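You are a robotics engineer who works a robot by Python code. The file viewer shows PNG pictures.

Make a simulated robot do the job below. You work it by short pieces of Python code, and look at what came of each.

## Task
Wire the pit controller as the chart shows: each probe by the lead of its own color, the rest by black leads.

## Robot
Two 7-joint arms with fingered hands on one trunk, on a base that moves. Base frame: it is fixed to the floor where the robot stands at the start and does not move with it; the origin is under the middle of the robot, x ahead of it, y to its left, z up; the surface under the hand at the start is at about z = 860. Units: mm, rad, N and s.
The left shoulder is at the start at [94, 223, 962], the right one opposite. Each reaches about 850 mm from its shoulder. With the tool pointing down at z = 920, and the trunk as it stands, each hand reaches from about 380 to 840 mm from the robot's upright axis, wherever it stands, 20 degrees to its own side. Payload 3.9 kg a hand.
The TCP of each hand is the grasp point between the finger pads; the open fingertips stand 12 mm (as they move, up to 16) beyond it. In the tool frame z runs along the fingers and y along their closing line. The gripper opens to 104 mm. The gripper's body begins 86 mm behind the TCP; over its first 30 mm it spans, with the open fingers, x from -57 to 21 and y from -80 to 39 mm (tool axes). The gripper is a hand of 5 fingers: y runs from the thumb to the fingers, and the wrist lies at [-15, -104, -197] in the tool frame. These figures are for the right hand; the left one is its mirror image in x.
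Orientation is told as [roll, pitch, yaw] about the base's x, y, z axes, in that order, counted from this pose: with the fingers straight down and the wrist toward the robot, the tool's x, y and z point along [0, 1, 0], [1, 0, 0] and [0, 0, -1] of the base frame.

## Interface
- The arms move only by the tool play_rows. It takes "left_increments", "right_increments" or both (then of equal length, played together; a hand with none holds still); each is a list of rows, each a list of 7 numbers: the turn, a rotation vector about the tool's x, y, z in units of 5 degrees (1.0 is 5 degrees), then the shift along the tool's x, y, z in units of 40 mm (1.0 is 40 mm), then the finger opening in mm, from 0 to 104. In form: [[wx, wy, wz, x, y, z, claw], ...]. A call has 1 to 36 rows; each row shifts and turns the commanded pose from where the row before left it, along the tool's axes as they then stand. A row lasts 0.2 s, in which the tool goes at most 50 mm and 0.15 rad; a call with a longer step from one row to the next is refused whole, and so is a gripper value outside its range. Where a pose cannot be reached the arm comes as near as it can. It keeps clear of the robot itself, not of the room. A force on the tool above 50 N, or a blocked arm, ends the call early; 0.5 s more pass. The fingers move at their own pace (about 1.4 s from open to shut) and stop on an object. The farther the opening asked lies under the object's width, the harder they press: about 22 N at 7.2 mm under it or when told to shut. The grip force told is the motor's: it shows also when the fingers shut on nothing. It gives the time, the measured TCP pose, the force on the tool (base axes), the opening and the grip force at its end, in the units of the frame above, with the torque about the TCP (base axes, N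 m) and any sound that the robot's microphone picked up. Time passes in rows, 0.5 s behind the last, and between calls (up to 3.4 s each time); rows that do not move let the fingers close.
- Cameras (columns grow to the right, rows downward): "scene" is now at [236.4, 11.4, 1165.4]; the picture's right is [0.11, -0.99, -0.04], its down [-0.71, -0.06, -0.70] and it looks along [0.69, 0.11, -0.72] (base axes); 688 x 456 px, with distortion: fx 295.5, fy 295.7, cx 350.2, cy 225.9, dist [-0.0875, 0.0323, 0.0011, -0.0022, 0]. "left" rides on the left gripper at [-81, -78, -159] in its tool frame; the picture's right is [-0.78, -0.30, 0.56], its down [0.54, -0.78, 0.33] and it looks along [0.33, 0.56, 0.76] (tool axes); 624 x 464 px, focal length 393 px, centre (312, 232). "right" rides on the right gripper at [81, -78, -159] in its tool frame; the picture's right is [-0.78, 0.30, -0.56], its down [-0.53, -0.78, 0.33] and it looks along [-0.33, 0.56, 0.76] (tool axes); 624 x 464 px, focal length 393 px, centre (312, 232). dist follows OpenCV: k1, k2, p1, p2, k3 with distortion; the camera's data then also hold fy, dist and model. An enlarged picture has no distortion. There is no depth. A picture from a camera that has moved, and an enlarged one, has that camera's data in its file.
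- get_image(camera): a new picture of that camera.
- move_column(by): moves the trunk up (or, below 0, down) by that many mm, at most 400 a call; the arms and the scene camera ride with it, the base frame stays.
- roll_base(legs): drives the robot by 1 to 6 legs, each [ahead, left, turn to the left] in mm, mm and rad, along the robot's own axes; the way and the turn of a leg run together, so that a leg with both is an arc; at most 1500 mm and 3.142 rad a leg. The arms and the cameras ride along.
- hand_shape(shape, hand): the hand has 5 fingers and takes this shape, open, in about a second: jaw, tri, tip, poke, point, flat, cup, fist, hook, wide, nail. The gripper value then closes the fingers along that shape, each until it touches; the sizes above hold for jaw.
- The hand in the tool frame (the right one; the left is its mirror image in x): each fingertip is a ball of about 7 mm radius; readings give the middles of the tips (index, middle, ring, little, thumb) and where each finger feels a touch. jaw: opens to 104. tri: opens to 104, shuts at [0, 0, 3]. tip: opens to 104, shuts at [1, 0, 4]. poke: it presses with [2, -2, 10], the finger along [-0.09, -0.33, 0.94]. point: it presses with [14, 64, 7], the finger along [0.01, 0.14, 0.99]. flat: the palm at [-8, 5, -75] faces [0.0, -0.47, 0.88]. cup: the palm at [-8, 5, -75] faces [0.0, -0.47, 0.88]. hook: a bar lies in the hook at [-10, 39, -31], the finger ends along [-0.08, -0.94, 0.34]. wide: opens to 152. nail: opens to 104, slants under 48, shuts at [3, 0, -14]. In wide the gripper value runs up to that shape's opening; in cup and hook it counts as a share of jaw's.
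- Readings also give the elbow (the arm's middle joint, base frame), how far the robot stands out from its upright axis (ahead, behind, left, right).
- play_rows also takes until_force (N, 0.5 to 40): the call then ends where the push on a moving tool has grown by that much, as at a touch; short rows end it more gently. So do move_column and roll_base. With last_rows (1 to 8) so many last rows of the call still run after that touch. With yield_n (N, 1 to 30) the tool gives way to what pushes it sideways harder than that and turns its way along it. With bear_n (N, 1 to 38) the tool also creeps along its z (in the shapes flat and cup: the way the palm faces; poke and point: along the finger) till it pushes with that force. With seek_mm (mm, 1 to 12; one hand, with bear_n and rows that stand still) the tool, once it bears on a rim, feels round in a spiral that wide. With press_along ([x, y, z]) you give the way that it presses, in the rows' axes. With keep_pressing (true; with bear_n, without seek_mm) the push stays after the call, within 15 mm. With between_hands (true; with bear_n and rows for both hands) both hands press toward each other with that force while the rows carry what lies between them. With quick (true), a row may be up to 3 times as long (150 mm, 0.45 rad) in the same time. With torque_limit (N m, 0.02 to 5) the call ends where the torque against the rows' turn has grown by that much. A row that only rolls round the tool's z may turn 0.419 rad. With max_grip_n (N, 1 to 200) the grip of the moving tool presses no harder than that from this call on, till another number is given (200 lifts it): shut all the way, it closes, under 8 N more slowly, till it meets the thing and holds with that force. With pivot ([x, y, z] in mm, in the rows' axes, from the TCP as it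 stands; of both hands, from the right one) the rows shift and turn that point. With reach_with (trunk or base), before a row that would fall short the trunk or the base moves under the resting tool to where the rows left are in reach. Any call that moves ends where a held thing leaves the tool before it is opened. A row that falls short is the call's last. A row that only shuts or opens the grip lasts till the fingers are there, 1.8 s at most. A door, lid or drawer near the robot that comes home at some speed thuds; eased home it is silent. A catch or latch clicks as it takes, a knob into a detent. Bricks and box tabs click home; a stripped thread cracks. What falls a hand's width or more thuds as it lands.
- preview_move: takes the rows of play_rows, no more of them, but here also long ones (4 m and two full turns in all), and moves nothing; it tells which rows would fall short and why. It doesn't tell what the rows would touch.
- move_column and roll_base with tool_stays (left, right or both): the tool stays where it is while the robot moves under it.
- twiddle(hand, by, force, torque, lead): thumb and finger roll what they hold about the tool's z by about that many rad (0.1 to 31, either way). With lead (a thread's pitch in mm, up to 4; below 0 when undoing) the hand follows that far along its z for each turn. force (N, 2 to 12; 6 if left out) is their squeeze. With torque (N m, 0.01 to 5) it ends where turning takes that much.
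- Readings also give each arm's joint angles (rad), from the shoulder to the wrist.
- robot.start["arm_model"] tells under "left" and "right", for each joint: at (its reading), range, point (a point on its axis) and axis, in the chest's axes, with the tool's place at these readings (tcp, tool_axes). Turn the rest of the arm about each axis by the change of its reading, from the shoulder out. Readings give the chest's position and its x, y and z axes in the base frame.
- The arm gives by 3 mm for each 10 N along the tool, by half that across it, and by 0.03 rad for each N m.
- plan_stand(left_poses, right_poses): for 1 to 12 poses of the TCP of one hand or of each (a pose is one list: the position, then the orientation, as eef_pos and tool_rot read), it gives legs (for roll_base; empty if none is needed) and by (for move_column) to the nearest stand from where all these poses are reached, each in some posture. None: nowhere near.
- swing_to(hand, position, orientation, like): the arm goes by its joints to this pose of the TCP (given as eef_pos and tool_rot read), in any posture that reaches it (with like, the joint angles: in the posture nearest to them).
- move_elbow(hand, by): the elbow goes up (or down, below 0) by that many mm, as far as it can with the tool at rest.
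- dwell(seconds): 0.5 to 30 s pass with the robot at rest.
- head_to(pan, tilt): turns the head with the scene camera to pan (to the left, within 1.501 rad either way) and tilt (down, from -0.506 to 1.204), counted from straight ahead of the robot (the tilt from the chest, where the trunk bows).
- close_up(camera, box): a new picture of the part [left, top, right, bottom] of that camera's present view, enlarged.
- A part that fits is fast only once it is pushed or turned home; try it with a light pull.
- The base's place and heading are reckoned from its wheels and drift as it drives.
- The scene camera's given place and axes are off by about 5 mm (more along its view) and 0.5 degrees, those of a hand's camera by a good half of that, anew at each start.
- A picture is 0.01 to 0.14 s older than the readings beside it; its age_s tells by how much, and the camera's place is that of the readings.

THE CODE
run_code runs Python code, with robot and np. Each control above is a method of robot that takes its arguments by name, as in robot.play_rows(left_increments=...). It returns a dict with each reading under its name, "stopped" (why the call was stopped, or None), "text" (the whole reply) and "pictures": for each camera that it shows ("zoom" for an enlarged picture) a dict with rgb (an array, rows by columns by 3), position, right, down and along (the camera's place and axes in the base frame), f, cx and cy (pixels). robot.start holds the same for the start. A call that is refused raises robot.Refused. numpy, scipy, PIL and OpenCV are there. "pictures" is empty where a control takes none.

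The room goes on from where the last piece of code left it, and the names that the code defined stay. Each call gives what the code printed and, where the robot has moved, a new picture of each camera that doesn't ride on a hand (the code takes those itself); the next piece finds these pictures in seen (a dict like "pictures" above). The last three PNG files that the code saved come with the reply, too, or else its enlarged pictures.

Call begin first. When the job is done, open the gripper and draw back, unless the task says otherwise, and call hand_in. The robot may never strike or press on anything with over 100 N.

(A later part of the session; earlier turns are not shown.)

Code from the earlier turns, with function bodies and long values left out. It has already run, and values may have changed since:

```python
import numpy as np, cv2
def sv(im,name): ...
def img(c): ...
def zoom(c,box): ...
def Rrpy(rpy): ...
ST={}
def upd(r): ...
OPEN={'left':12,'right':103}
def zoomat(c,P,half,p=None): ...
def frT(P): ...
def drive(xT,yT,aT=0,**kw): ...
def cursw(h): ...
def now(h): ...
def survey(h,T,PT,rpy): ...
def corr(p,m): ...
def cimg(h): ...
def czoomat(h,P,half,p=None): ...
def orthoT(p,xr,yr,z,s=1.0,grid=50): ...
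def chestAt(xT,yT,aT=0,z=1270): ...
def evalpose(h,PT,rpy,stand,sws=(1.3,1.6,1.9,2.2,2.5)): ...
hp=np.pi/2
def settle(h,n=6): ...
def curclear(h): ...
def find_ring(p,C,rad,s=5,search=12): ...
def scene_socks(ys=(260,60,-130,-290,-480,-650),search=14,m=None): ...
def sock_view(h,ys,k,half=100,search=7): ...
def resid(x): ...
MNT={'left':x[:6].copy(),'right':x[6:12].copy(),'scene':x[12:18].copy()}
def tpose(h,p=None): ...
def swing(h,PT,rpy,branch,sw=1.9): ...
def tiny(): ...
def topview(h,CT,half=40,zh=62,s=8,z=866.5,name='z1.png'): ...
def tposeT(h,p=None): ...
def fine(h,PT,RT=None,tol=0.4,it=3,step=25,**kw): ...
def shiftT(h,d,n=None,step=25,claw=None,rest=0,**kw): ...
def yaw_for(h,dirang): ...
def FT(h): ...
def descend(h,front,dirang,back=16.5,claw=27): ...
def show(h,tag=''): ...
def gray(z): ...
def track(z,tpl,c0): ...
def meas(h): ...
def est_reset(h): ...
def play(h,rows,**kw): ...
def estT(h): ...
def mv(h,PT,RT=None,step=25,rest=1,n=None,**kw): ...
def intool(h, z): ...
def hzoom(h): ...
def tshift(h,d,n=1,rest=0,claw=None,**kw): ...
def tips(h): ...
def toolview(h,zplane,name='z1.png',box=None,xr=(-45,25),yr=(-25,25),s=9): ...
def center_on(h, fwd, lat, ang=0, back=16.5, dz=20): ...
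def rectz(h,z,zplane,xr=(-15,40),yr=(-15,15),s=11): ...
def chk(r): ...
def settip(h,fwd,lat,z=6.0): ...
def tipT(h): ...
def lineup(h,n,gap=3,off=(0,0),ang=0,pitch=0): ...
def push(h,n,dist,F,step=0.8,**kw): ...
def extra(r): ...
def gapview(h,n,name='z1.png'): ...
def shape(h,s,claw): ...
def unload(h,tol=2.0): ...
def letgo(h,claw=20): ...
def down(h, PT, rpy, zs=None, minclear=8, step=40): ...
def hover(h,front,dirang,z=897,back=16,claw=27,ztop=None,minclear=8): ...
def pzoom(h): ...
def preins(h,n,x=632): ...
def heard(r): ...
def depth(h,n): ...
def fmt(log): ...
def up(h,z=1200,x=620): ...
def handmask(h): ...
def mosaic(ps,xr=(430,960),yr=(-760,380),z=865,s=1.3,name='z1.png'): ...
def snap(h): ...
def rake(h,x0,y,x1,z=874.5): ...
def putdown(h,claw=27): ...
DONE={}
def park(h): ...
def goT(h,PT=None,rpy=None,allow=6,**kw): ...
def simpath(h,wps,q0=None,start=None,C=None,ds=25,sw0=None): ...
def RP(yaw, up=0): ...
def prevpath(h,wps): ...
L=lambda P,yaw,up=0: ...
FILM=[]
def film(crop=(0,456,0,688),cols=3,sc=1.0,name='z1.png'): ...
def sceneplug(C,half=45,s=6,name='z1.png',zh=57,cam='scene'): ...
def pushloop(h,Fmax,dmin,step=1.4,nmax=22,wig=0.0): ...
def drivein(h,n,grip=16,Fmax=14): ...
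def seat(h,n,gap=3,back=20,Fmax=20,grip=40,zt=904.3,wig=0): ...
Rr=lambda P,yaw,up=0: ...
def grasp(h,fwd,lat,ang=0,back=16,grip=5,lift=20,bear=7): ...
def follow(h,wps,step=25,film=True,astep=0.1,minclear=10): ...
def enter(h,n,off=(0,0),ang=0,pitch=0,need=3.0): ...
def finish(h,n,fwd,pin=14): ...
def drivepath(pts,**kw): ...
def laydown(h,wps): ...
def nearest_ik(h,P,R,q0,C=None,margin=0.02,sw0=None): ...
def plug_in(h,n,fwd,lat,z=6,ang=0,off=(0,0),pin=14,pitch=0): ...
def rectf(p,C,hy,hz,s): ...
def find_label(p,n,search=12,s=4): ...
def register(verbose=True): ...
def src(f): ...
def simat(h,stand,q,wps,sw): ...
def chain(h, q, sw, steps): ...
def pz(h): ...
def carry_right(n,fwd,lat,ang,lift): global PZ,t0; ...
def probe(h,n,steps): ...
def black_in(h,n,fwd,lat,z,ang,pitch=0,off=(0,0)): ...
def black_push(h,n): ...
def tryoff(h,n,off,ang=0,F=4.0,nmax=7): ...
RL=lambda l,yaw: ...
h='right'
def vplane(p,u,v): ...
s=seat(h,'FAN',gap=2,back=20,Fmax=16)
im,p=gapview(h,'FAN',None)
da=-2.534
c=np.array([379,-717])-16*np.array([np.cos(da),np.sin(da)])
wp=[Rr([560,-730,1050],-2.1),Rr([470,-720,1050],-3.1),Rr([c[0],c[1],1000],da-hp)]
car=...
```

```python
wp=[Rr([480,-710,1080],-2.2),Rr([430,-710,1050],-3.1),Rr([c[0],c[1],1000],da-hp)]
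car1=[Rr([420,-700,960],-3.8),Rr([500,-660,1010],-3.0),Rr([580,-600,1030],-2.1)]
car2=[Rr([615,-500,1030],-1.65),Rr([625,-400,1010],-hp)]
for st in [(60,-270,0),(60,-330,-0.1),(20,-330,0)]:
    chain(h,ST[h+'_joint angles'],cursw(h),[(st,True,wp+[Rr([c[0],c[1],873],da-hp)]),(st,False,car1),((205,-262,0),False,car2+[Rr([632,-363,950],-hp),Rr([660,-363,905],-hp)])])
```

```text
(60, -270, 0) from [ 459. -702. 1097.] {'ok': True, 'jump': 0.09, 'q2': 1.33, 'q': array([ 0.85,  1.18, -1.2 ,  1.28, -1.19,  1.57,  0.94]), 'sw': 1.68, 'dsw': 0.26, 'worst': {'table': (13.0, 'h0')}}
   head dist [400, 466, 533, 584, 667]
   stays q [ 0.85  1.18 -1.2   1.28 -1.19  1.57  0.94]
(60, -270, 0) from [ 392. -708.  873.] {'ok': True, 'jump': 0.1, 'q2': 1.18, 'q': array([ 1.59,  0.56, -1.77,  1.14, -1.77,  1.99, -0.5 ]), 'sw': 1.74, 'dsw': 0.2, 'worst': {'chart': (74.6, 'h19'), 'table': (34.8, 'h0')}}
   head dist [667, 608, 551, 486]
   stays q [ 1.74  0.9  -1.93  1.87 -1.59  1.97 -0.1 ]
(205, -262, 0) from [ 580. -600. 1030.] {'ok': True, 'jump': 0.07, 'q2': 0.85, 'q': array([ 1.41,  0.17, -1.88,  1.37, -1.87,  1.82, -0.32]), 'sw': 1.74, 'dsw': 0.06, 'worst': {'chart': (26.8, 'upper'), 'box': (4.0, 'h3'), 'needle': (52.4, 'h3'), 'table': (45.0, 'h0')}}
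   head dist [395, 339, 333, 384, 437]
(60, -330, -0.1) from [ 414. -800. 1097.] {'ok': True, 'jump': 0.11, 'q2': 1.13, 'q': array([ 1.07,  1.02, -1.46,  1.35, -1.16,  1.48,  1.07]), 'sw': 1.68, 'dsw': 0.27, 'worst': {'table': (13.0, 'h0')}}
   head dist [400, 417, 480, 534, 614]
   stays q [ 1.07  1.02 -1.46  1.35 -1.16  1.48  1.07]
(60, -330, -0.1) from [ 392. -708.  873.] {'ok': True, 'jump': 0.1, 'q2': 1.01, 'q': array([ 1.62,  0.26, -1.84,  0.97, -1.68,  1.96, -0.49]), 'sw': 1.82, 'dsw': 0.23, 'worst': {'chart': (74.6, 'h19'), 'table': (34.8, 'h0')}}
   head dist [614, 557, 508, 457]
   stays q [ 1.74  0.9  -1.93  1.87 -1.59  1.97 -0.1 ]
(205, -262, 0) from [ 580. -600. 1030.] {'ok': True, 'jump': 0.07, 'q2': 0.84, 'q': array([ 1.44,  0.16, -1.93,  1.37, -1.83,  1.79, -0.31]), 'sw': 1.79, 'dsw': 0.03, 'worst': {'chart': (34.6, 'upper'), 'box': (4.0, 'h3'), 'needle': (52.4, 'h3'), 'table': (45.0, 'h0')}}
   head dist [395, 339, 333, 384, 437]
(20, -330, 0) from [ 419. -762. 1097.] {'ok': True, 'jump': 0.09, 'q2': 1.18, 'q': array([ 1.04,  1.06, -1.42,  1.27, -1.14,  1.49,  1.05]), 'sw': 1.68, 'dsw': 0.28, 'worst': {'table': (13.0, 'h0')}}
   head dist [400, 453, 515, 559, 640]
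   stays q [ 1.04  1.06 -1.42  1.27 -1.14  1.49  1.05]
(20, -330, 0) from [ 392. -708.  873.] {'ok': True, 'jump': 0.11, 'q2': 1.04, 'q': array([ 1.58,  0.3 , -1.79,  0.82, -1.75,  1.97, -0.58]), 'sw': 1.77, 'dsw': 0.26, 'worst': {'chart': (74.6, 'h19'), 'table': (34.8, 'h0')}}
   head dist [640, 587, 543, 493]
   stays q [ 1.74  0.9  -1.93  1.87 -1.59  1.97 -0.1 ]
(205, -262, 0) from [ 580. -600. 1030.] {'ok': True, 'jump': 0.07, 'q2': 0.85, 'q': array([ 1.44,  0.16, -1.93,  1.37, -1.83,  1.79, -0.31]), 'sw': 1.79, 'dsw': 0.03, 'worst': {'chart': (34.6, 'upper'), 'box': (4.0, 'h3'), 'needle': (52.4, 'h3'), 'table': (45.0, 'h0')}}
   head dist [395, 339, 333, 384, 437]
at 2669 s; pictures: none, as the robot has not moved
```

```python
goT(h,[600,-700,1160],quiet=True); drive(60,-300,0); register()
p=corr(img('scene'),MNT['scene']); sceneplug([390,-710],half=40,name='z2.png')
follow(h,wp,step=35,film=False,astep=0.14)
_=hover(h,[379,-717],da,claw=26)
```

```text
base T [  62.69 -297.71    0.  ] -0.003 stop None []
reg n=8 shift [ 1.2   0.89 -0.19] rms 0.26 base [  61. -299.    0.]
  at [ 390. -707. 1000.] t 2679.9 tz [4.7, 4.8]
right T [ 391.8 -705.9  896.2] rpy [-0.0, 0.002, 2.18] F [ 0.7 -0.2  0.7] w 27.5 g 0.0 sw 2.04 q [ 1.57  1.18 -2.14  1.44 -0.87  1.32  0.94] {'table': (36.1, 'h0')}
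at 2683 s; pictures: scene, z2.png, z1.png
```

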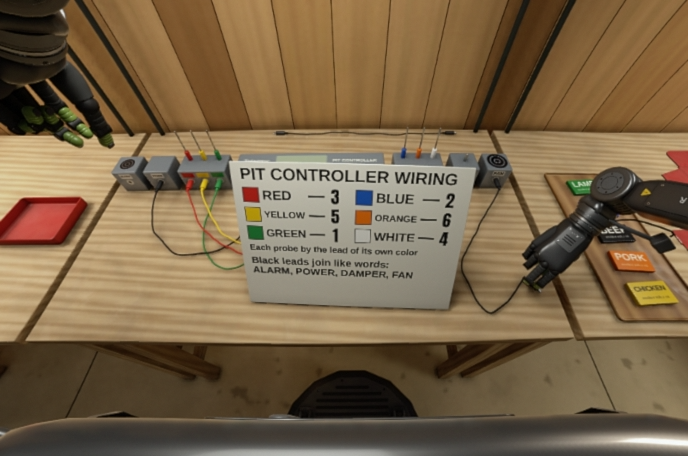

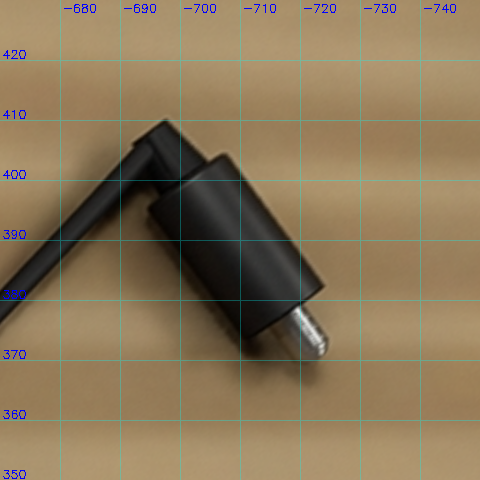

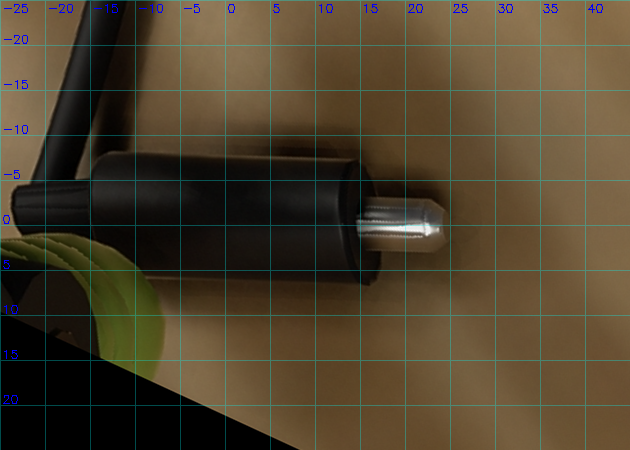

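```python
tshift(h,[0,0,0],n=2,claw=21)
center_on(h,15.0+7,-2.3,0.03,back=16,dz=14)
P,R=estT(h); r=mv(h,[P[0],P[1],873.5],R,step=3,until_force=3,rest=0); print(r['stopped'])
tshift(h,[-9,0,0],n=4); tshift(h,[2,0,-4],n=1,rest=2); now(h)
_=toolview(h,estT(h)[0][2]-865.7,yr=(-35,20))
```

```text
None
right T [ 390.7 -703.1  877.7] rpy [-0.001, 0.005, 2.206] F [ 1.  -0.3 -0.2] w 20.4 g 0.0 sw 2.07 q [ 1.51  1.15 -2.14  1.41 -0.87  1.29  0.9 ] {'table': (17.5, 'h1')}
at 2689 s; pictures: scene, z1.png
```

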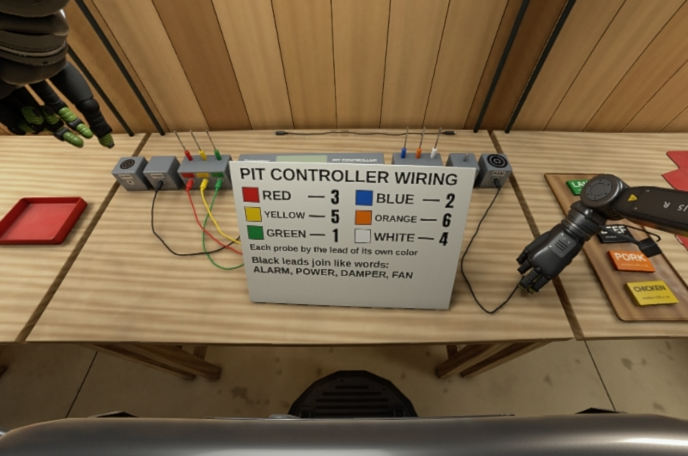

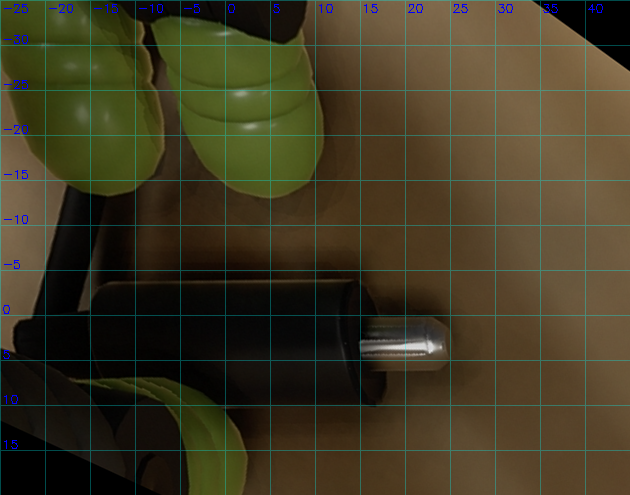

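```python
car1=[Rr([420,-700,950],-3.8),Rr([500,-660,990],-3.0),Rr([580,-600,990],-2.1)]
car2=[Rr([615,-500,1020],-1.65),Rr([625,-400,1000],-hp)]
FILM.clear(); PZ=[]
grasp(h,15.2,1.0,0.0,back=16,lift=20); t0=ST['time_s']; pz(h)
assert 1<ST[h+'_gripper_width']<9, ST[h+'_gripper_width']
follow(h,car1,step=25,astep=0.13); pz(h)
drivepath([(205,-262,0)],tool_stays=h); register(); pz(h)
follow(h,car2,step=25); film(cols=3,sc=0.6,name='z2.png')
preins(h,'cFAN'); print(ST['time_s']-t0)
```

```text
touch z 872.1 [-0.4 -0.1  4.9]
  tips [7.1, 10.2, 3.8] [-9.1, 8.2, 3.9] [-0.3, -14.0, 4.4] touch [[8.2, 4.5, 5.3], [-8.0, 3.3, 4.7], None, None, [-1.4, -8.5, 3.7]] w 3.0 g 5.4 F [ 0.4  0.1 -0.8]
  at [ 580. -599.  992.] t 2700.6 tz [4.4, 5.4, 4.5]
base T [ 205. -266.    0.] -0.0 t 2704.1 []
reg n=24 shift [-1.2  -2.01 -0.47] rms 0.08 base [ 206. -264.    0.]
  at [ 625. -398. 1000.] t 2708.5 tz [4.9, 5.0, 5.1]
right T [ 632.4 -363.2  905.9] rpy [-0.003, 0.001, -1.578] F [-0.2  0.  -0.1] w 3.0 g 5.0 sw 2.02 q [ 1.58  0.11 -2.13  1.49 -1.63  1.65 -0.18] {'chart': (57.0, 'fore'), 'box': (31.8, 'h3'), 'needle': (77.1, 'h3'), 'table': (45.8, 'h1')}
  tips [7.1, 10.2, 3.8] [-9.3, 8.4, 4.7] [-0.3, -14.0, 4.4] touch [[9.3, 4.7, 4.7], [-8.5, 2.8, 5.4], None, None, [-0.9, -8.0, 5.4]] w 3.0 g 5.0 F [-0.2  0.  -0.1]
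16.5
at 2712 s; pictures: scene, z2.png, z1.png
```

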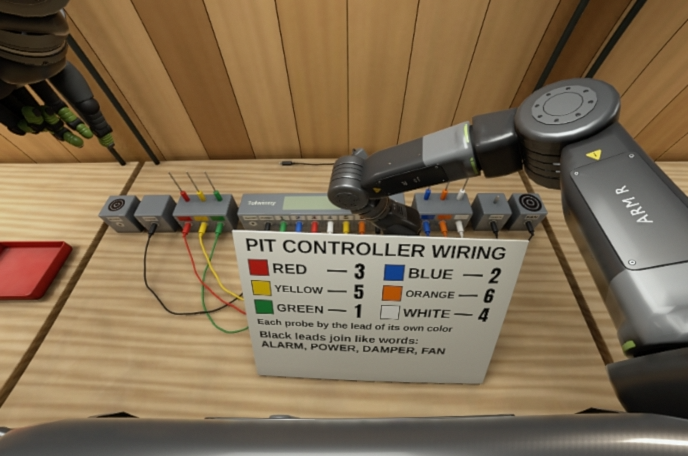

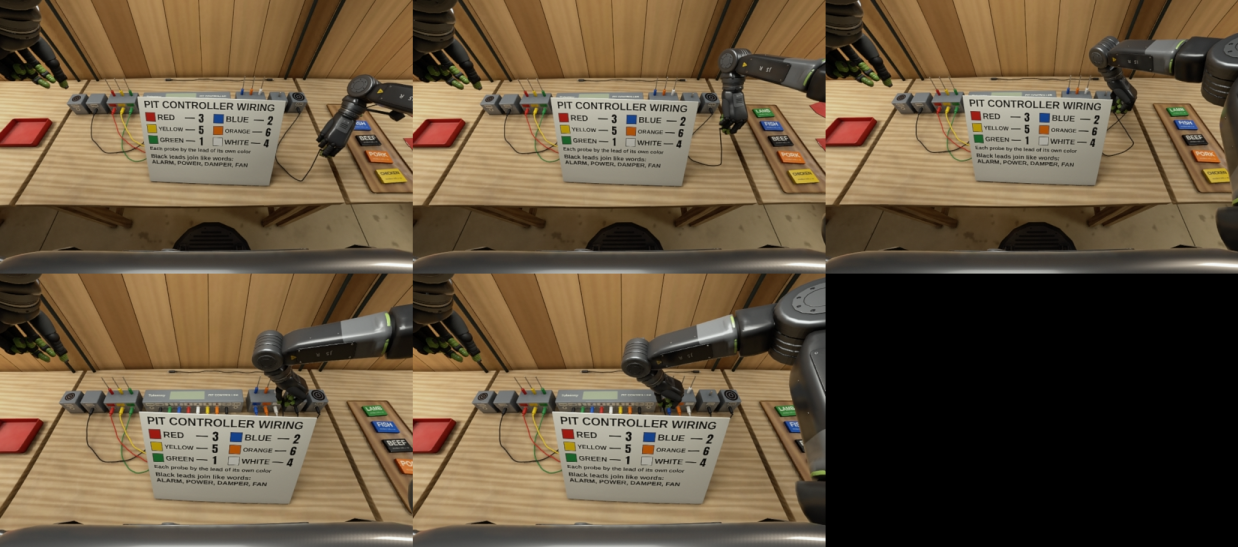

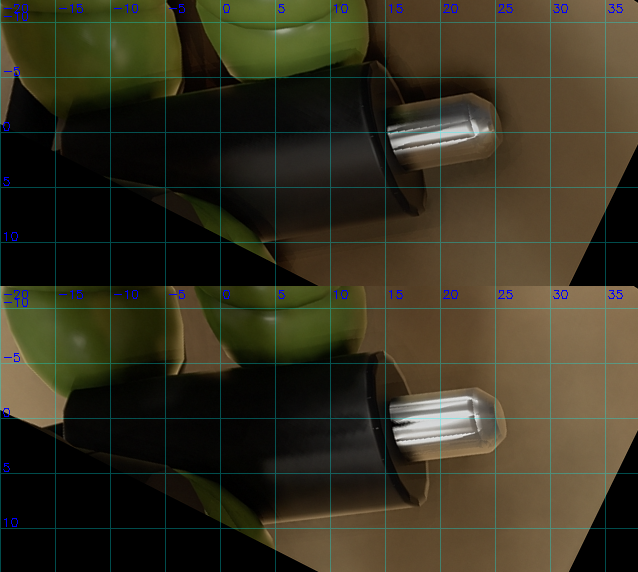

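```python
settip(h,26.0,0.0,6.0)
ok=enter(h,'cFAN',ang=-0.09); print(ok)
a=rectz(h,pzoom(h),6,xr=(-25,20),yr=(-12,8))
probe(h,'cFAN',[[0.7,0,0]])
sv(np.vstack([a,rectz(h,pzoom(h),6,xr=(-25,20),yr=(-12,8))]),'z1.png'); tips(h)
```

```text
enter cFAN (0, 0) -1.6:-1 -1.4:-2 1.6:-3 0.9:-4 [-4.2 -0.8  0.4]
False
[0.7, 0, 0] depth 1.1 [-4.7 -0.6  0.6] None
  tips [9.4, 9.5, 3.6] [-7.8, 7.8, 4.0] [-1.3, -14.1, 4.4] touch [[9.2, 4.6, 5.6], [-7.8, 2.9, 4.5], None, None, [-1.1, -7.9, 5.1]] w 2.7 g 5.3 F [-4.7 -0.6  0.6]
at 2717 s; pictures: scene, z1.png
```

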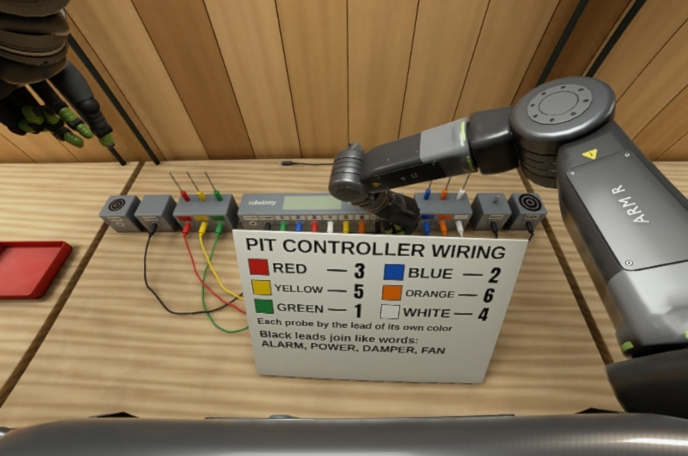

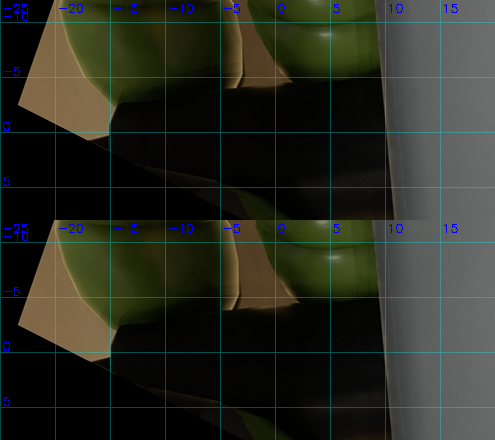

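```python
probe(h,'cFAN',[[0.5,-0.4,0.3],[0.6,0,0]]); b=rectz(h,pzoom(h),6,xr=(-25,20),yr=(-12,8)); sv(b,'z2.png')
if FT(h)[0]>-6.8: print(black_push(h,'cFAN'))
```

```text
[0.5, -0.4, 0.3] depth 1.1 [-5.4 -0.5  0.4] None
[0.6, 0, 0] depth 2.9 [-5.8 -0.3  2. ] None
  push 22.1:-6,-0,-0 22.0:-9,-1,1 21.2:-9,-1,2 21.0:-10,-0,0 20.7:-12,-1,1 18.5:-13,-0,1 18.4:-14,0,2 18.3:-16,1,0 17.9:-18,0,-1 snap 0
  tips [8.5, 6.6, 3.9] [-7.5, 7.6, 3.9] [-1.2, -10.4, 2.8] touch [[16.0, 24.1, -28.4], [-6.5, 2.4, 5.5], None, None, [-1.7, -8.1, 5.6]] w 1.1 g 17.9 F [-18.4   0.   -0.9]
0
at 2728 s; pictures: scene, z2.png, z1.png
```

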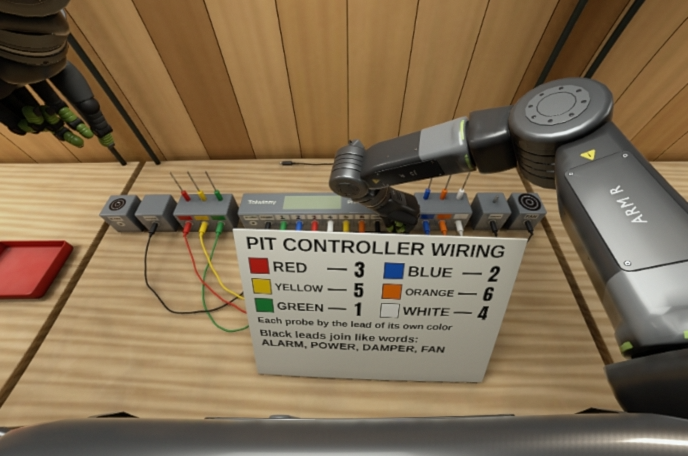

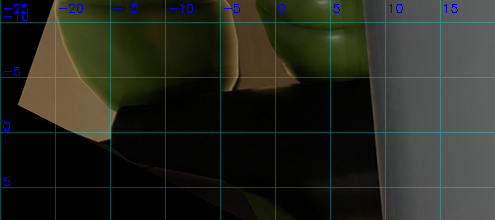

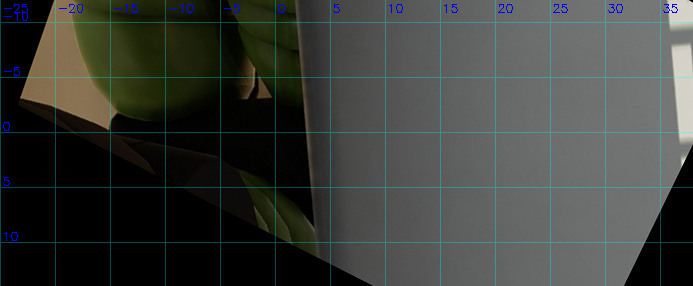

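```python
letgo(h); im,p=gapview(h,'cFAN',None); sv(im,'z1.png')
```

```text
at 2736 s; pictures: scene, z1.png
```

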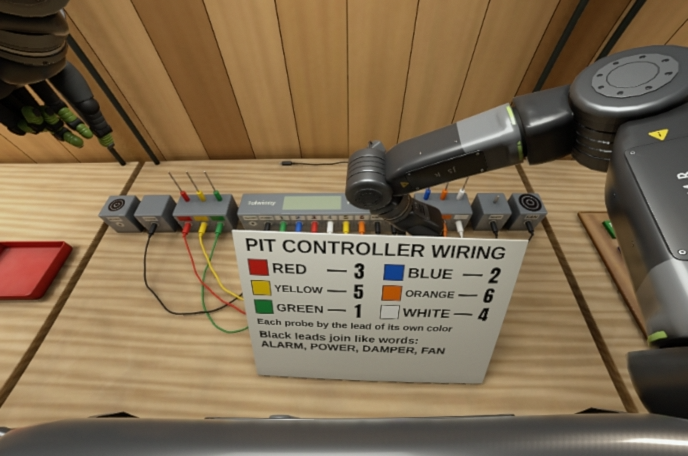

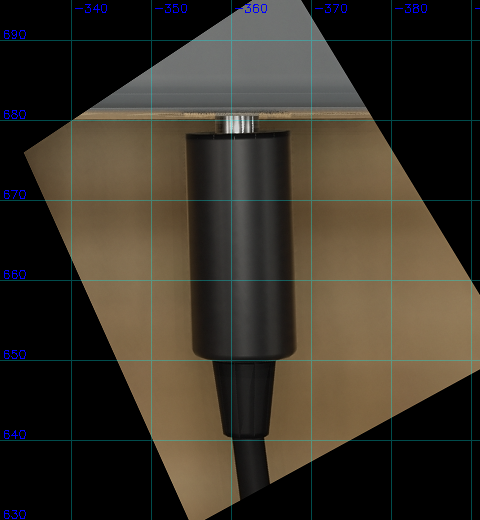

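```python
s=seat(h,'cFAN',gap=3.5,back=20,Fmax=22); print(s)
if s>=0: letgo(h)
else: shiftT(h,[0,0,30],step=10)
im,p=gapview(h,'cFAN',None); sv(im,'z1.png'); DONE['cFAN']=s
goT(h,[625,-420,1150],[0,0,-hp],quiet=True,minclear=5); sv(snap(h)[1]['rgb'],'z2.png')
```

```text
tips [1.2, 9.6, 3.7] [-8.6, -3.2, -53.9] [0.1, -11.0, 2.4] touch [[1.5, 4.8, 4.9], None, None, None, [0.2, -7.2, 5.3]] w 5.4 g 22.2 F [-0.6 -0.3 -0.1]
  >> ['heard: snap']
  push 23.6:-5,-0,1 23.9:-4,-0,0 22.7:-7,-3,-0 22.1:-8,-1,0 21.6:-10,-1,2 21.0:-11,-1,-0 20.2:-13,1,2 snap 3
3
at 2762 s; pictures: scene, z1.png, z2.png
```

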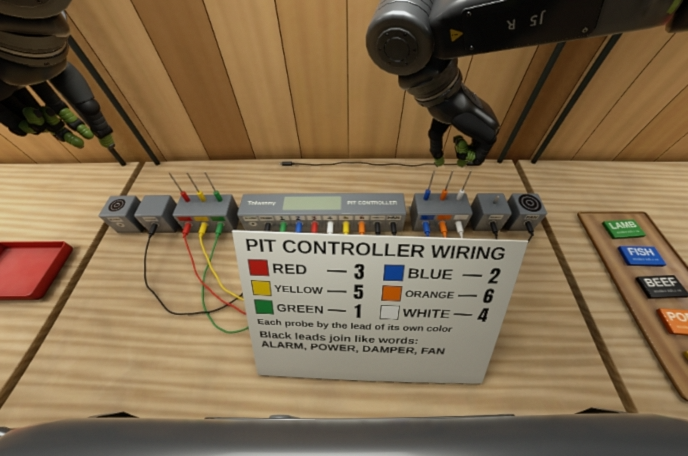

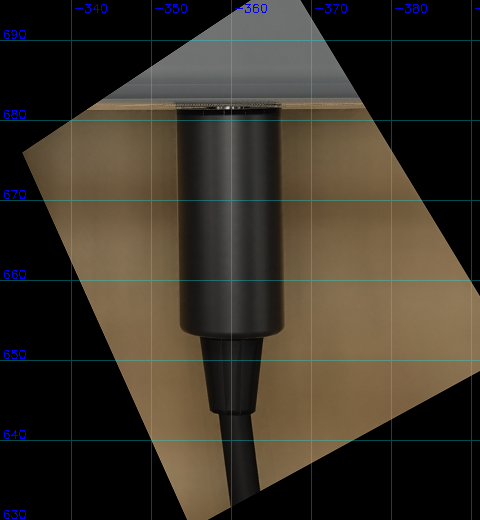

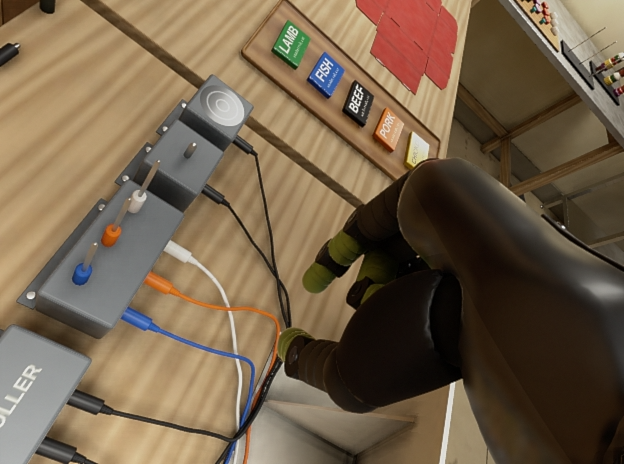

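```python
goT(h,[650,-520,1230],[0,0,-1.0],quiet=True); drive(222,-70,0.35); register(); shape(h,'tip',100); tshift(h,[0,0,0],n=3); tips(h)
wp=[Rr([780,-90,1200],-0.2),Rr([865,-74,1100],0)]
print(simpath(h,wp+[Rr([865,-74,920],0),Rr([884,-74,873],0)]))
follow(h,wp,step=40,film=False,astep=0.14); down(h,[865,-74,925],[0,0,0]); mv(h,[865,-74,925],Rrpy([0,0,0]),rest=2); now(h)
a=snap(h)[1]; sv(a['rgb'],'z2.png')
z=corr(zoomat(h,frT([925,-60,866]),80,corr(img(h),MNT[h])),MNT[h]); sv(orthoT(z,(890,975),(-110,-20),865.7,7,10),'z1.png')
```

```text
base T [220.57 -69.83   0.  ] 0.343 stop None []
reg n=25 shift [ 2.18 -2.4  -3.81] rms 0.08 base [219. -69.   0.]
  tips [0.4, 52.0, 3.9] [-8.0, -3.9, -47.6] [-0.1, -57.1, 2.0] touch [[1.0, 5.2, 5.0], None, None, None, [2.0, -7.0, 4.8]] w 94.9 g 0.1 F [-0.2 -0.4  0.2]
{'ok': True, 'jump': 0.08, 'q2': 0.68, 'q': array([ 1.47,  0.48, -2.1 ,  1.17, -2.21,  0.81, -1.61]), 'sw': 2.03, 'dsw': 0.03, 'worst': {'chart': (53.2, 'upper'), 'box': (75.2, 'h20'), 'needle': (55.2, 'h23'), 'table': (13.0, 'h0'), 'wall': (24.0, 'h2')}}
  at [ 866.  -73. 1102.] t 2777.4 tz [5.0, 4.8]
right T [865.8 -72.8 926. ] rpy [0.003, 0.002, 0.0] F [ 0.8  0.2 -0.4] w 94.9 g 0.0 sw 2.07 q [ 1.64  0.53 -2.18  1.39 -2.17  0.88 -1.54] {'needle': (67.1, 'h23'), 'table': (65.9, 'h0'), 'wall': (42.1, 'h2')}
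at 2781 s; pictures: scene, z2.png, z1.png
```

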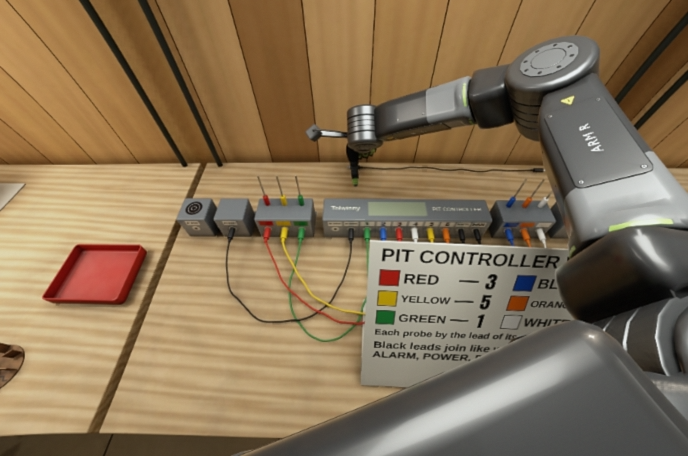

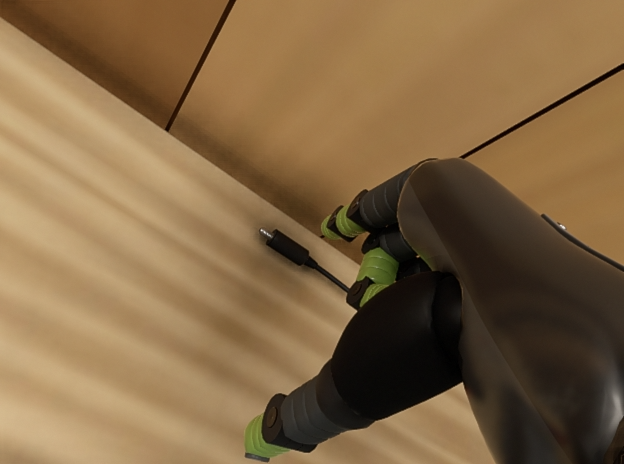

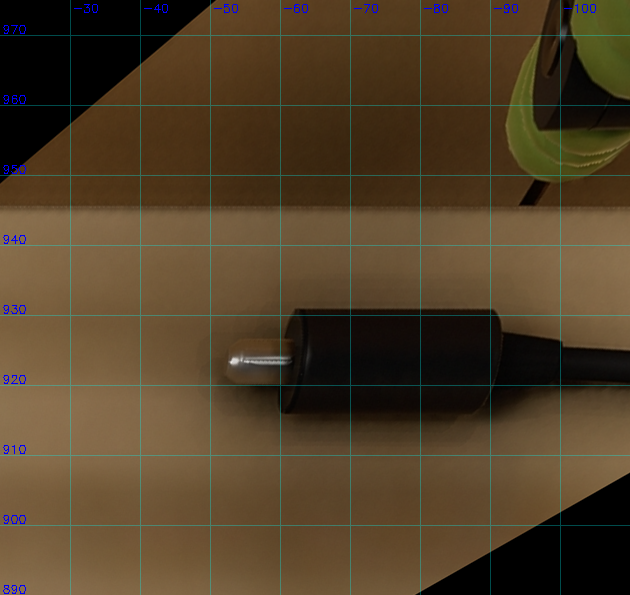

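```python
R0=Rrpy([0,0,0])
r=mv(h,[887,-78,905],R0,step=4,until_force=2.5,rest=1); print(r['stopped'])
if not r['stopped']:
    r=mv(h,[887,-78,874],R0,step=3,until_force=2.5,rest=1); print(r['stopped']); now(h); tips(h)
sv(zoom(h,[230,130,450,294])['rgb'],'z2.png')
if not r['stopped']:
    d=R0.T@np.array([-18,0,0.])/14/40
    rows=[[0,0,0,*d,float(c)] for c in np.linspace(90,30,14)]; OPEN[h]=30
    r=play(h,rows,until_force=5); print(r['stopped']); tshift(h,[0,0,0],n=2); now(h); tips(h)
    shiftT(h,[2,0,24],step=8,rest=2)
    _=toolview(h,estT(h)[0][2]-865.7,yr=(-35,25))
```

```text
None
None
right T [886.4 -78.  875.2] rpy [0.004, 0.002, 0.003] F [-0.4 -0.6  0.3] w 94.9 g 0.0 sw 2.04 q [ 1.48  0.49 -2.11  1.19 -2.21  0.8  -1.6 ] {'chart': (55.6, 'upper'), 'box': (78.7, 'h20'), 'needle': (61.5, 'h23'), 'table': (15.1, 'h0'), 'wall': (21.5, 'h2')}
  tips [0.4, 52.0, 3.9] [-8.0, -3.9, -47.6] [-0.1, -57.1, 2.0] touch [[1.0, 5.2, 5.0], None, None, None, [2.0, -7.0, 4.8]] w 94.9 g 0.0 F [-0.4 -0.6  0.3]
None
right T [867.8 -78.5 873.3] rpy [0.003, 0.002, 0.004] F [ 0.8  0.2 -0.4] w 29.8 g 0.0 sw 2.03 q [ 1.49  0.52 -2.12  1.28 -2.26  0.84 -1.53] {'chart': (57.2, 'upper'), 'box': (65.4, 'h20'), 'needle': (46.4, 'h23'), 'table': (13.2, 'h0'), 'wall': (40.1, 'h2')}
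  tips [-0.3, 22.2, 3.6] [-9.2, -4.3, -47.0] [-0.1, -22.8, 3.0] touch [[1.0, 5.2, 5.0], None, None, None, [2.0, -7.0, 4.8]] w 29.8 g 0.0 F [ 0.8  0.2 -0.4]
at 2792 s; pictures: scene, z2.png, z1.png
```

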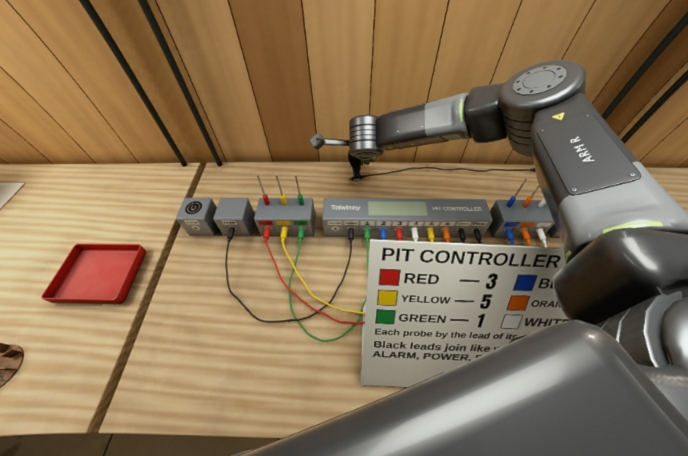

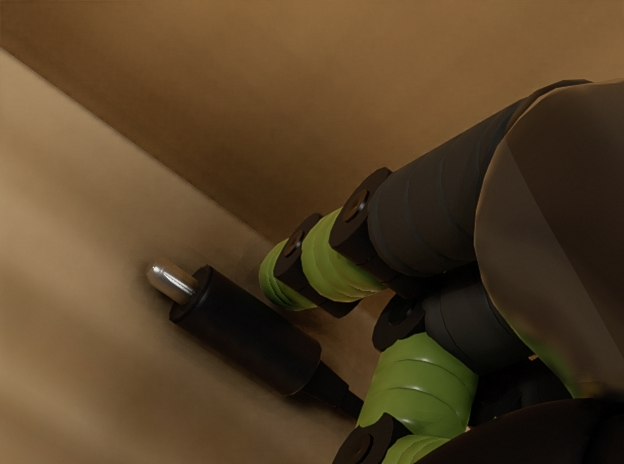

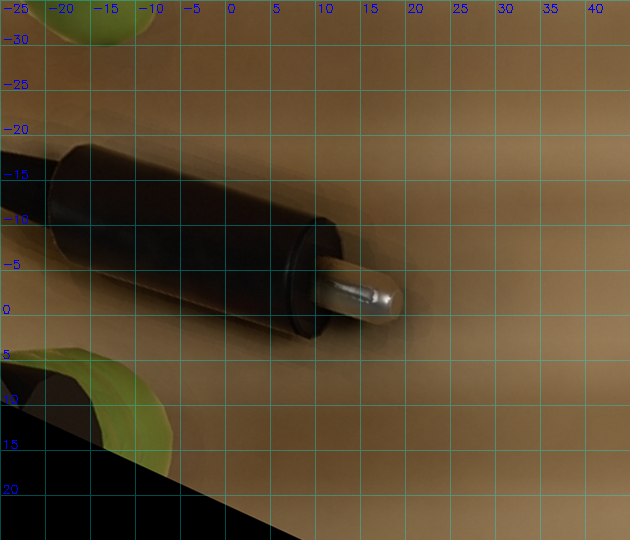

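```python
shiftT(h,[-8,0,40],step=15); shape(h,'tri',26)
_=hover(h,[874,-68.5],hp+0.3,claw=26)
liftD=[Rr([878,-95,960],0.25),Rr([880,-150,1200],-0.3,0.4),Rr([878,-205,1400],-1.0,1.0),Rr([875,-235,1560],-hp+0.2,1.4)]
s=simpath(h,liftD); print(s)
for h1,x0 in ((1.0,-60),(0.85,-60),(0.9,-20)):
    layD=[Rr([385,325,1490],-0.4,1.1),Rr([440,245,1420],-0.55,1.0),Rr([495,165,1360],-0.7,0.9),Rr([545,90,1270],-0.9,0.7),Rr([585,30,1100],-1.1,0.35),Rr([600,5,960],-1.35,0),Rr([600,5,875],-1.35,0)]
    chain(h,s['q'],s['sw'],[((x0,-70,h1),True,layD)])
```

```text
right T [878.6 -83.2 897.1] rpy [-0.001, -0.003, 0.294] F [ 0.3 -0.5  0.1] w 27.5 g 0.1 sw 2.04 q [ 1.53  0.59 -2.12  1.29 -2.17  0.63 -1.9 ] {'chart': (69.4, 'upper'), 'needle': (69.6, 'h23'), 'table': (37.2, 'h1'), 'wall': (26.7, 'h11')}
{'ok': True, 'jump': 0.11, 'q2': 0.85, 'q': array([ 2.71,  0.67, -2.26,  1.55, -2.18,  1.47, -0.3 ]), 'sw': 2.05, 'dsw': 0.02, 'worst': {'chart': (76.2, 'upper'), 'table': (58.1, 'h1'), 'wall': (27.3, 'h11'), 'lamp': (36.7, 'h23')}}
(-60, -70, 1.0) from [ 560.  193. 1559.] {'ok': True, 'jump': 0.11, 'q2': 1.0, 'q': array([ 1.45,  0.89, -2.07,  1.14, -1.71,  1.56, -0.48]), 'sw': 2.06, 'dsw': 0.04, 'worst': {'chart': (14.9, 'fore'), 'box': (55.9, 'h3'), 'needle': (37.7, 'h23'), 'table': (15.0, 'h0')}}
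   head dist [288, 189, 198, 238, 308, 443, 589, 639]
(-60, -70, 0.85) from [ 592.   97. 1559.] {'ok': True, 'jump': 0.12, 'q2': 0.81, 'q': array([ 1.43,  0.63, -2.07,  0.93, -1.69,  1.57, -0.58]), 'sw': 2.06, 'dsw': 0.03, 'worst': {'chart': (19.4, 'fore'), 'box': (55.9, 'h3'), 'needle': (37.7, 'h23'), 'table': (15.0, 'h0')}}
   head dist [288, 182, 184, 220, 289, 425, 573, 624]
(-20, -70, 0.9) from [ 623.  130. 1559.] {'ok': True, 'jump': 0.1, 'q2': 0.87, 'q': array([ 1.47,  0.76, -2.1 ,  1.21, -1.69,  1.58, -0.39]), 'sw': 2.05, 'dsw': 0.03, 'worst': {'chart': (10.8, 'fore'), 'box': (55.9, 'h3'), 'needle': (37.7, 'h23'), 'table': (15.0, 'h0'), 'lamp': (77.9, 'h23')}}
   head dist [288, 156, 152, 186, 257, 396, 545, 599]
at 2800 s; pictures: scene, z1.png
```

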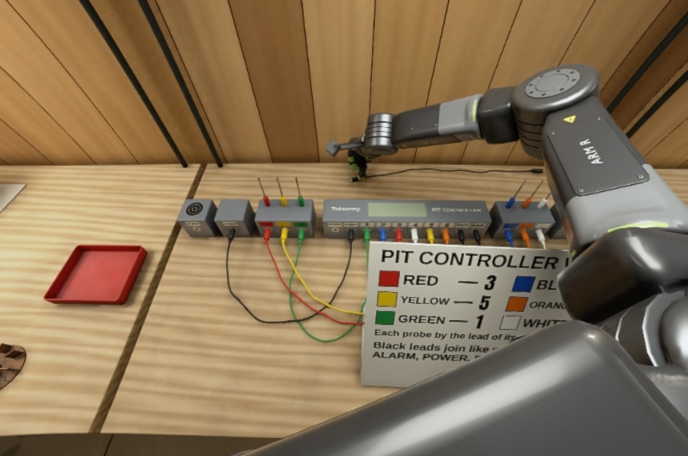

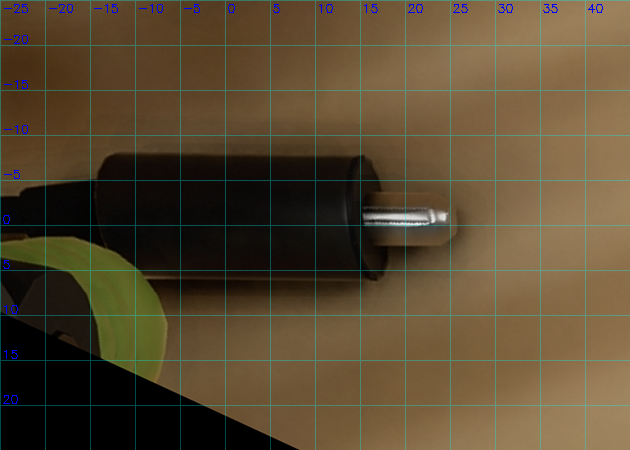

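```python
layD=[Rr([385,320,1490],-0.4,1.1),Rr([440,243,1420],-0.55,1.0),Rr([495,165,1360],-0.7,0.9),Rr([545,92,1270],-0.9,0.7),Rr([585,35,1100],-1.1,0.35),Rr([600,12,960],-1.35,0)]
chain(h,s['q'],s['sw'],[((-60,-30,0.9),True,layD+[Rr([600,12,875],-1.35,0)])])
upd(robot.head_to(pan=1.5,tilt=0.6)); sv(img('scene')['rgb'],'z1.png'); upd(robot.head_to(pan=-0.345,tilt=0.95)); print(ST['stands out'])
sv(img('left')['rgb'],'z2.png')
```

```text
(-60, -30, 0.9) from [ 583.  170. 1559.] {'ok': True, 'jump': 0.11, 'q2': 0.96, 'q': array([ 1.46,  0.81, -2.1 ,  1.12, -1.72,  1.54, -0.51]), 'sw': 2.07, 'dsw': 0.03, 'worst': {'chart': (23.4, 'fore'), 'box': (55.9, 'h3'), 'needle': (39.1, 'h23'), 'table': (15.0, 'h0')}}
   head dist [288, 161, 176, 222, 295, 430, 577, 628]
[671.0, 303.0, 557.0, 471.0]
at 2805 s; pictures: scene, z1.png, z2.png
```

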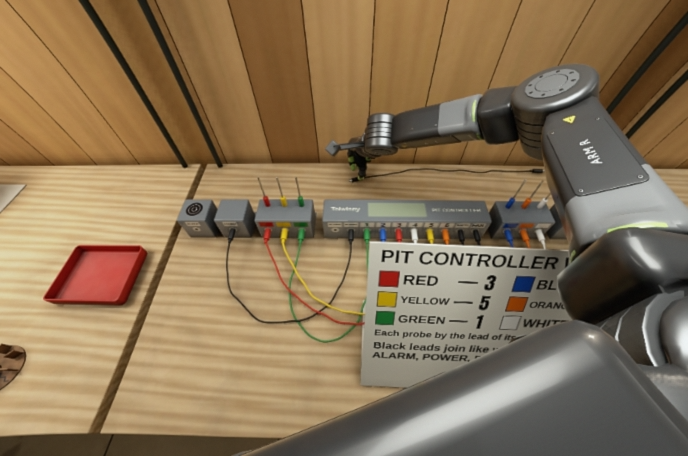

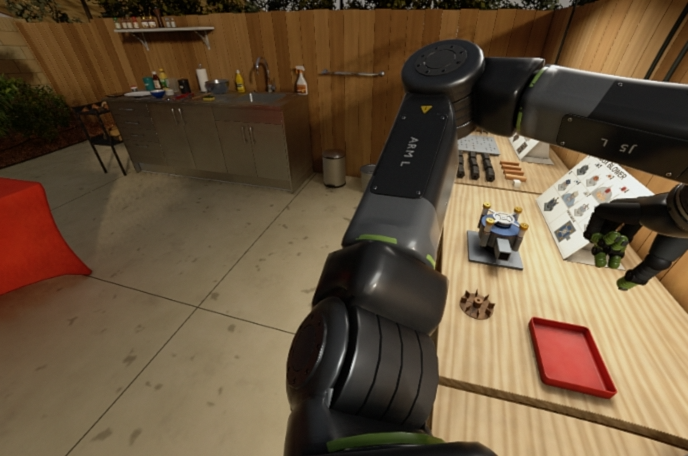

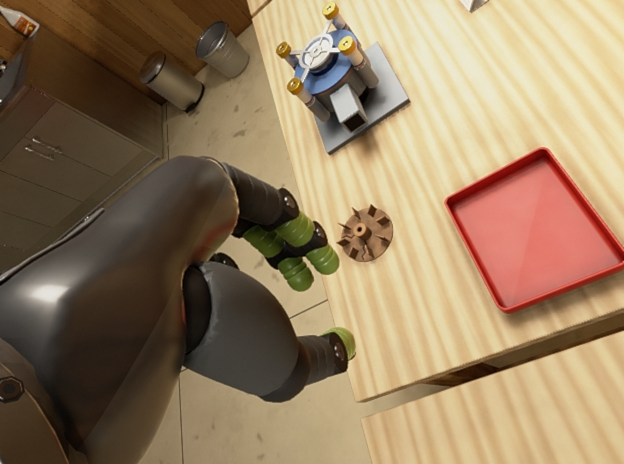

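```python
upd(robot.head_to(pan=-0.5,tilt=0.85))
FILM.clear(); PZ=[]
grasp(h,15.4,-2.8,0.005,back=15.5,lift=20); t0=ST['time_s']; pz(h)
assert 1<ST[h+'_gripper_width']<9, ST[h+'_gripper_width']
follow(h,liftD,step=38,film=True,astep=0.12); pz(h)
drivepath([(-60,-30,0.9)]); pz(h); FILM.append(img('scene')['rgb'])
follow(h,layD[:1],step=16,film=True)
follow(h,[(layD[0][0]-[0,0,42],layD[0][1])],step=9); pz(h); follow(h,layD[1:],step=27); pz(h)
film(cols=4,sc=0.55,name='z2.png'); print('held',ST['time_s']-t0)
putdown(h,claw=24); sv(np.hstack(PZ),'z3.png'); sv(snap(h)[1]['rgb'],'z1.png')
```

```text
touch z 871.8 [-1.1 -1.1  7.7]
  tips [8.7, 7.2, 5.4] [-9.2, 8.1, 3.3] [-0.5, -14.2, 2.6] touch [[8.8, 2.7, 5.0], [-8.5, 2.6, 3.2], None, None, [-0.9, -9.1, 3.6]] w 3.9 g 4.7 F [0.3 1.3 0.3]
  at [ 876. -237. 1559.] t 2821.2 tz [4.4, 4.2, 4.9]
base T [-52. -33.   0.] 0.888 t 2825.8 []
  at [ 386.  318. 1490.] t 2831.1 tz [5.6, 3.9, 5.4]
  at [ 385.  320. 1446.] t 2833.2 tz [4.7, 4.1, 5.0]
  at [600.  12. 958.] t 2843.7 tz [5.0, 3.5, 5.9]
held 31.0
put at [601.18  12.   874.63]
at 2851 s; pictures: scene, z2.png, z3.png, z1.png
```

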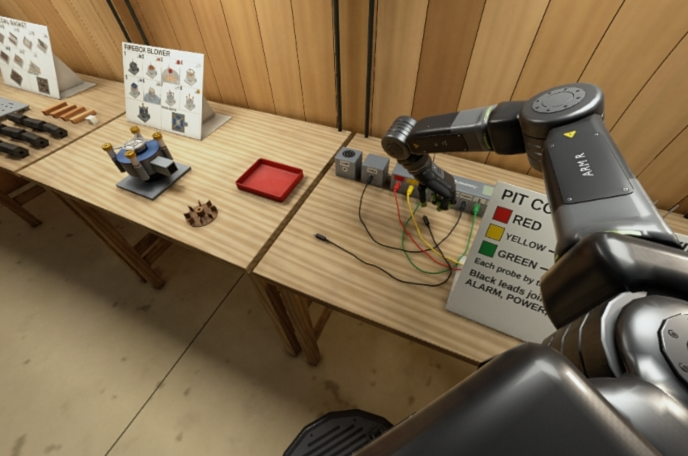

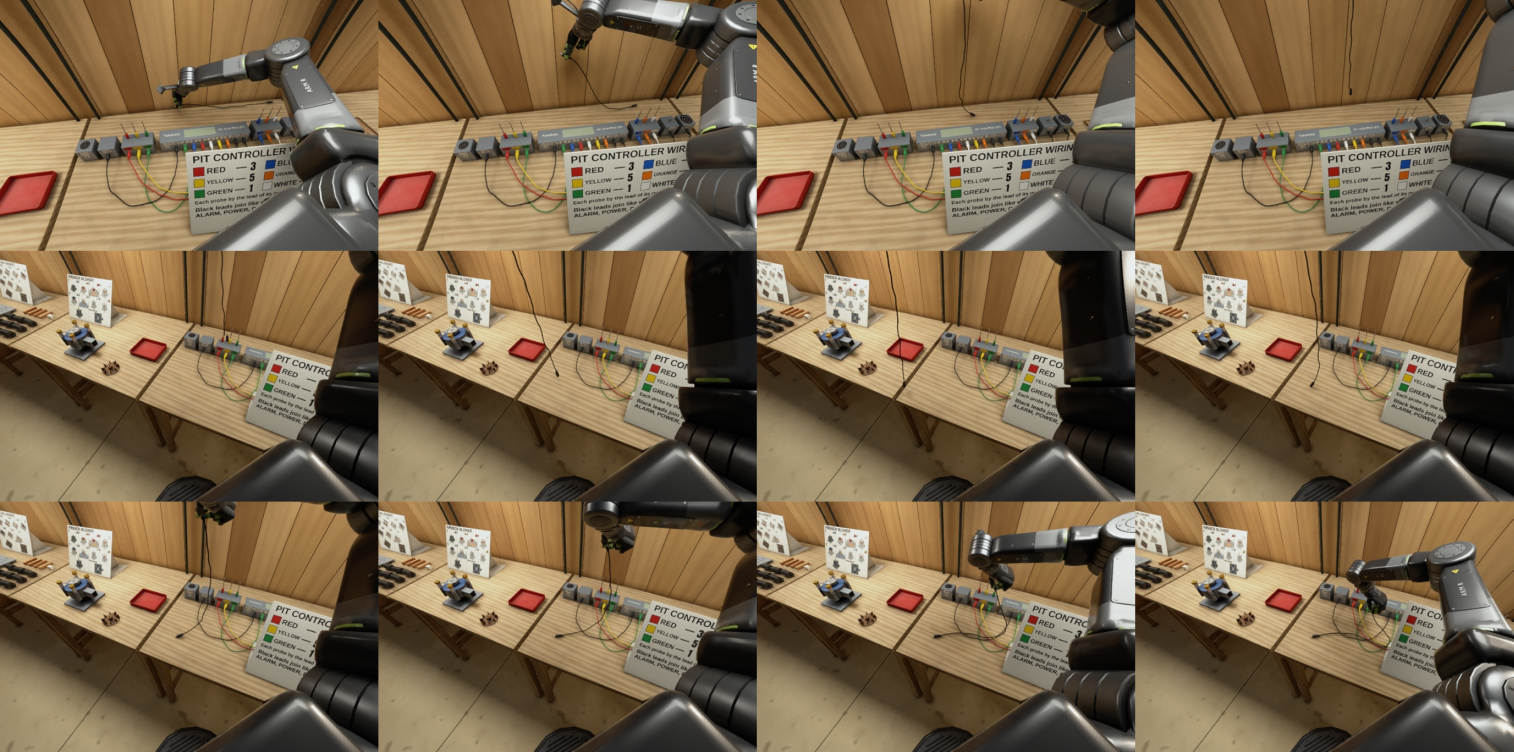

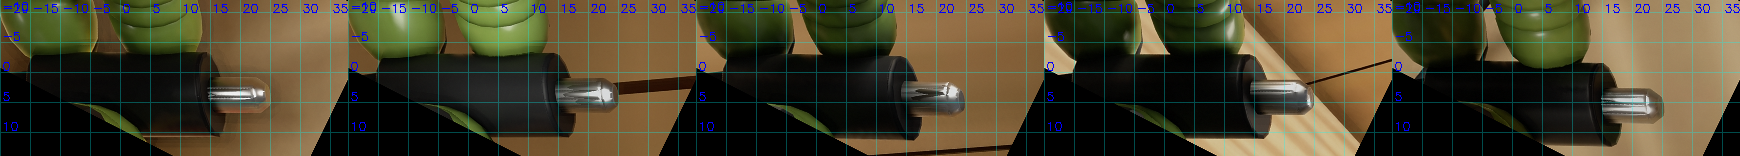

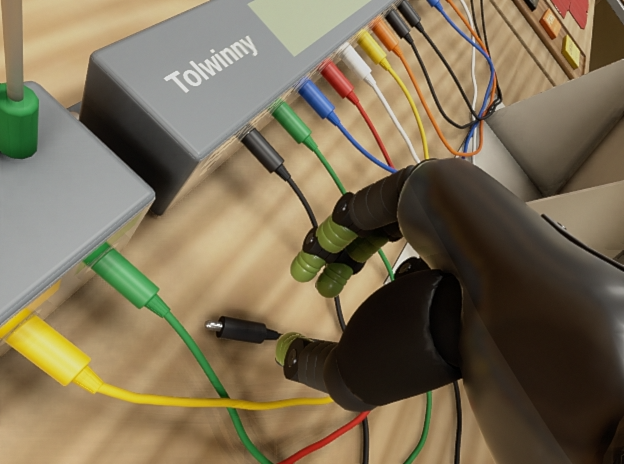

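```python
goT(h,[590,20,1050],quiet=True,minclear=8); goT(h,[560,40,1240],[0,0,-0.3],quiet=True)
drivepath([(-60,-90,0),(205,-90,0)]); register(); now('left'); now('right')
p=corr(img('scene'),MNT['scene'])
ims=[]
for C in ([605,20],[420,290]):
    z=corr(zoomat('scene',frT([C[0],C[1],865.7]),60,p),MNT['scene']); ims.append(orthoT(z,(C[0]-60,C[0]+60),(C[1]-60,C[1]+60),865.7,5,10))
sv(np.hstack(ims[::-1]),'z1.png')
```

```text
base T [200. -83.   0.] 0.01 t 2860.2 []
reg n=26 shift [-0.47  2.9   1.08] rms 0.08 base [200. -85.   0.]
left T [ 577.8  269.1 1229.6] rpy [0.002, 0.0, 1.322] F [ 0.9 -1.   0.4] w 24.3 g 0.0 sw 1.90 q [ 2.52  0.94 -2.21  2.03 -1.57  1.89 -1.  ] {}
right T [ 647.  -515.  1241.3] rpy [-0.003, -0.002, -1.178] F [ 0.5 -0.7 -0.6] w 22.6 g 0.0 sw 1.67 q [ 2.33  1.08 -2.03  1.77 -1.85  1.85 -1.47] {}
at 2862 s; pictures: scene, z1.png
```

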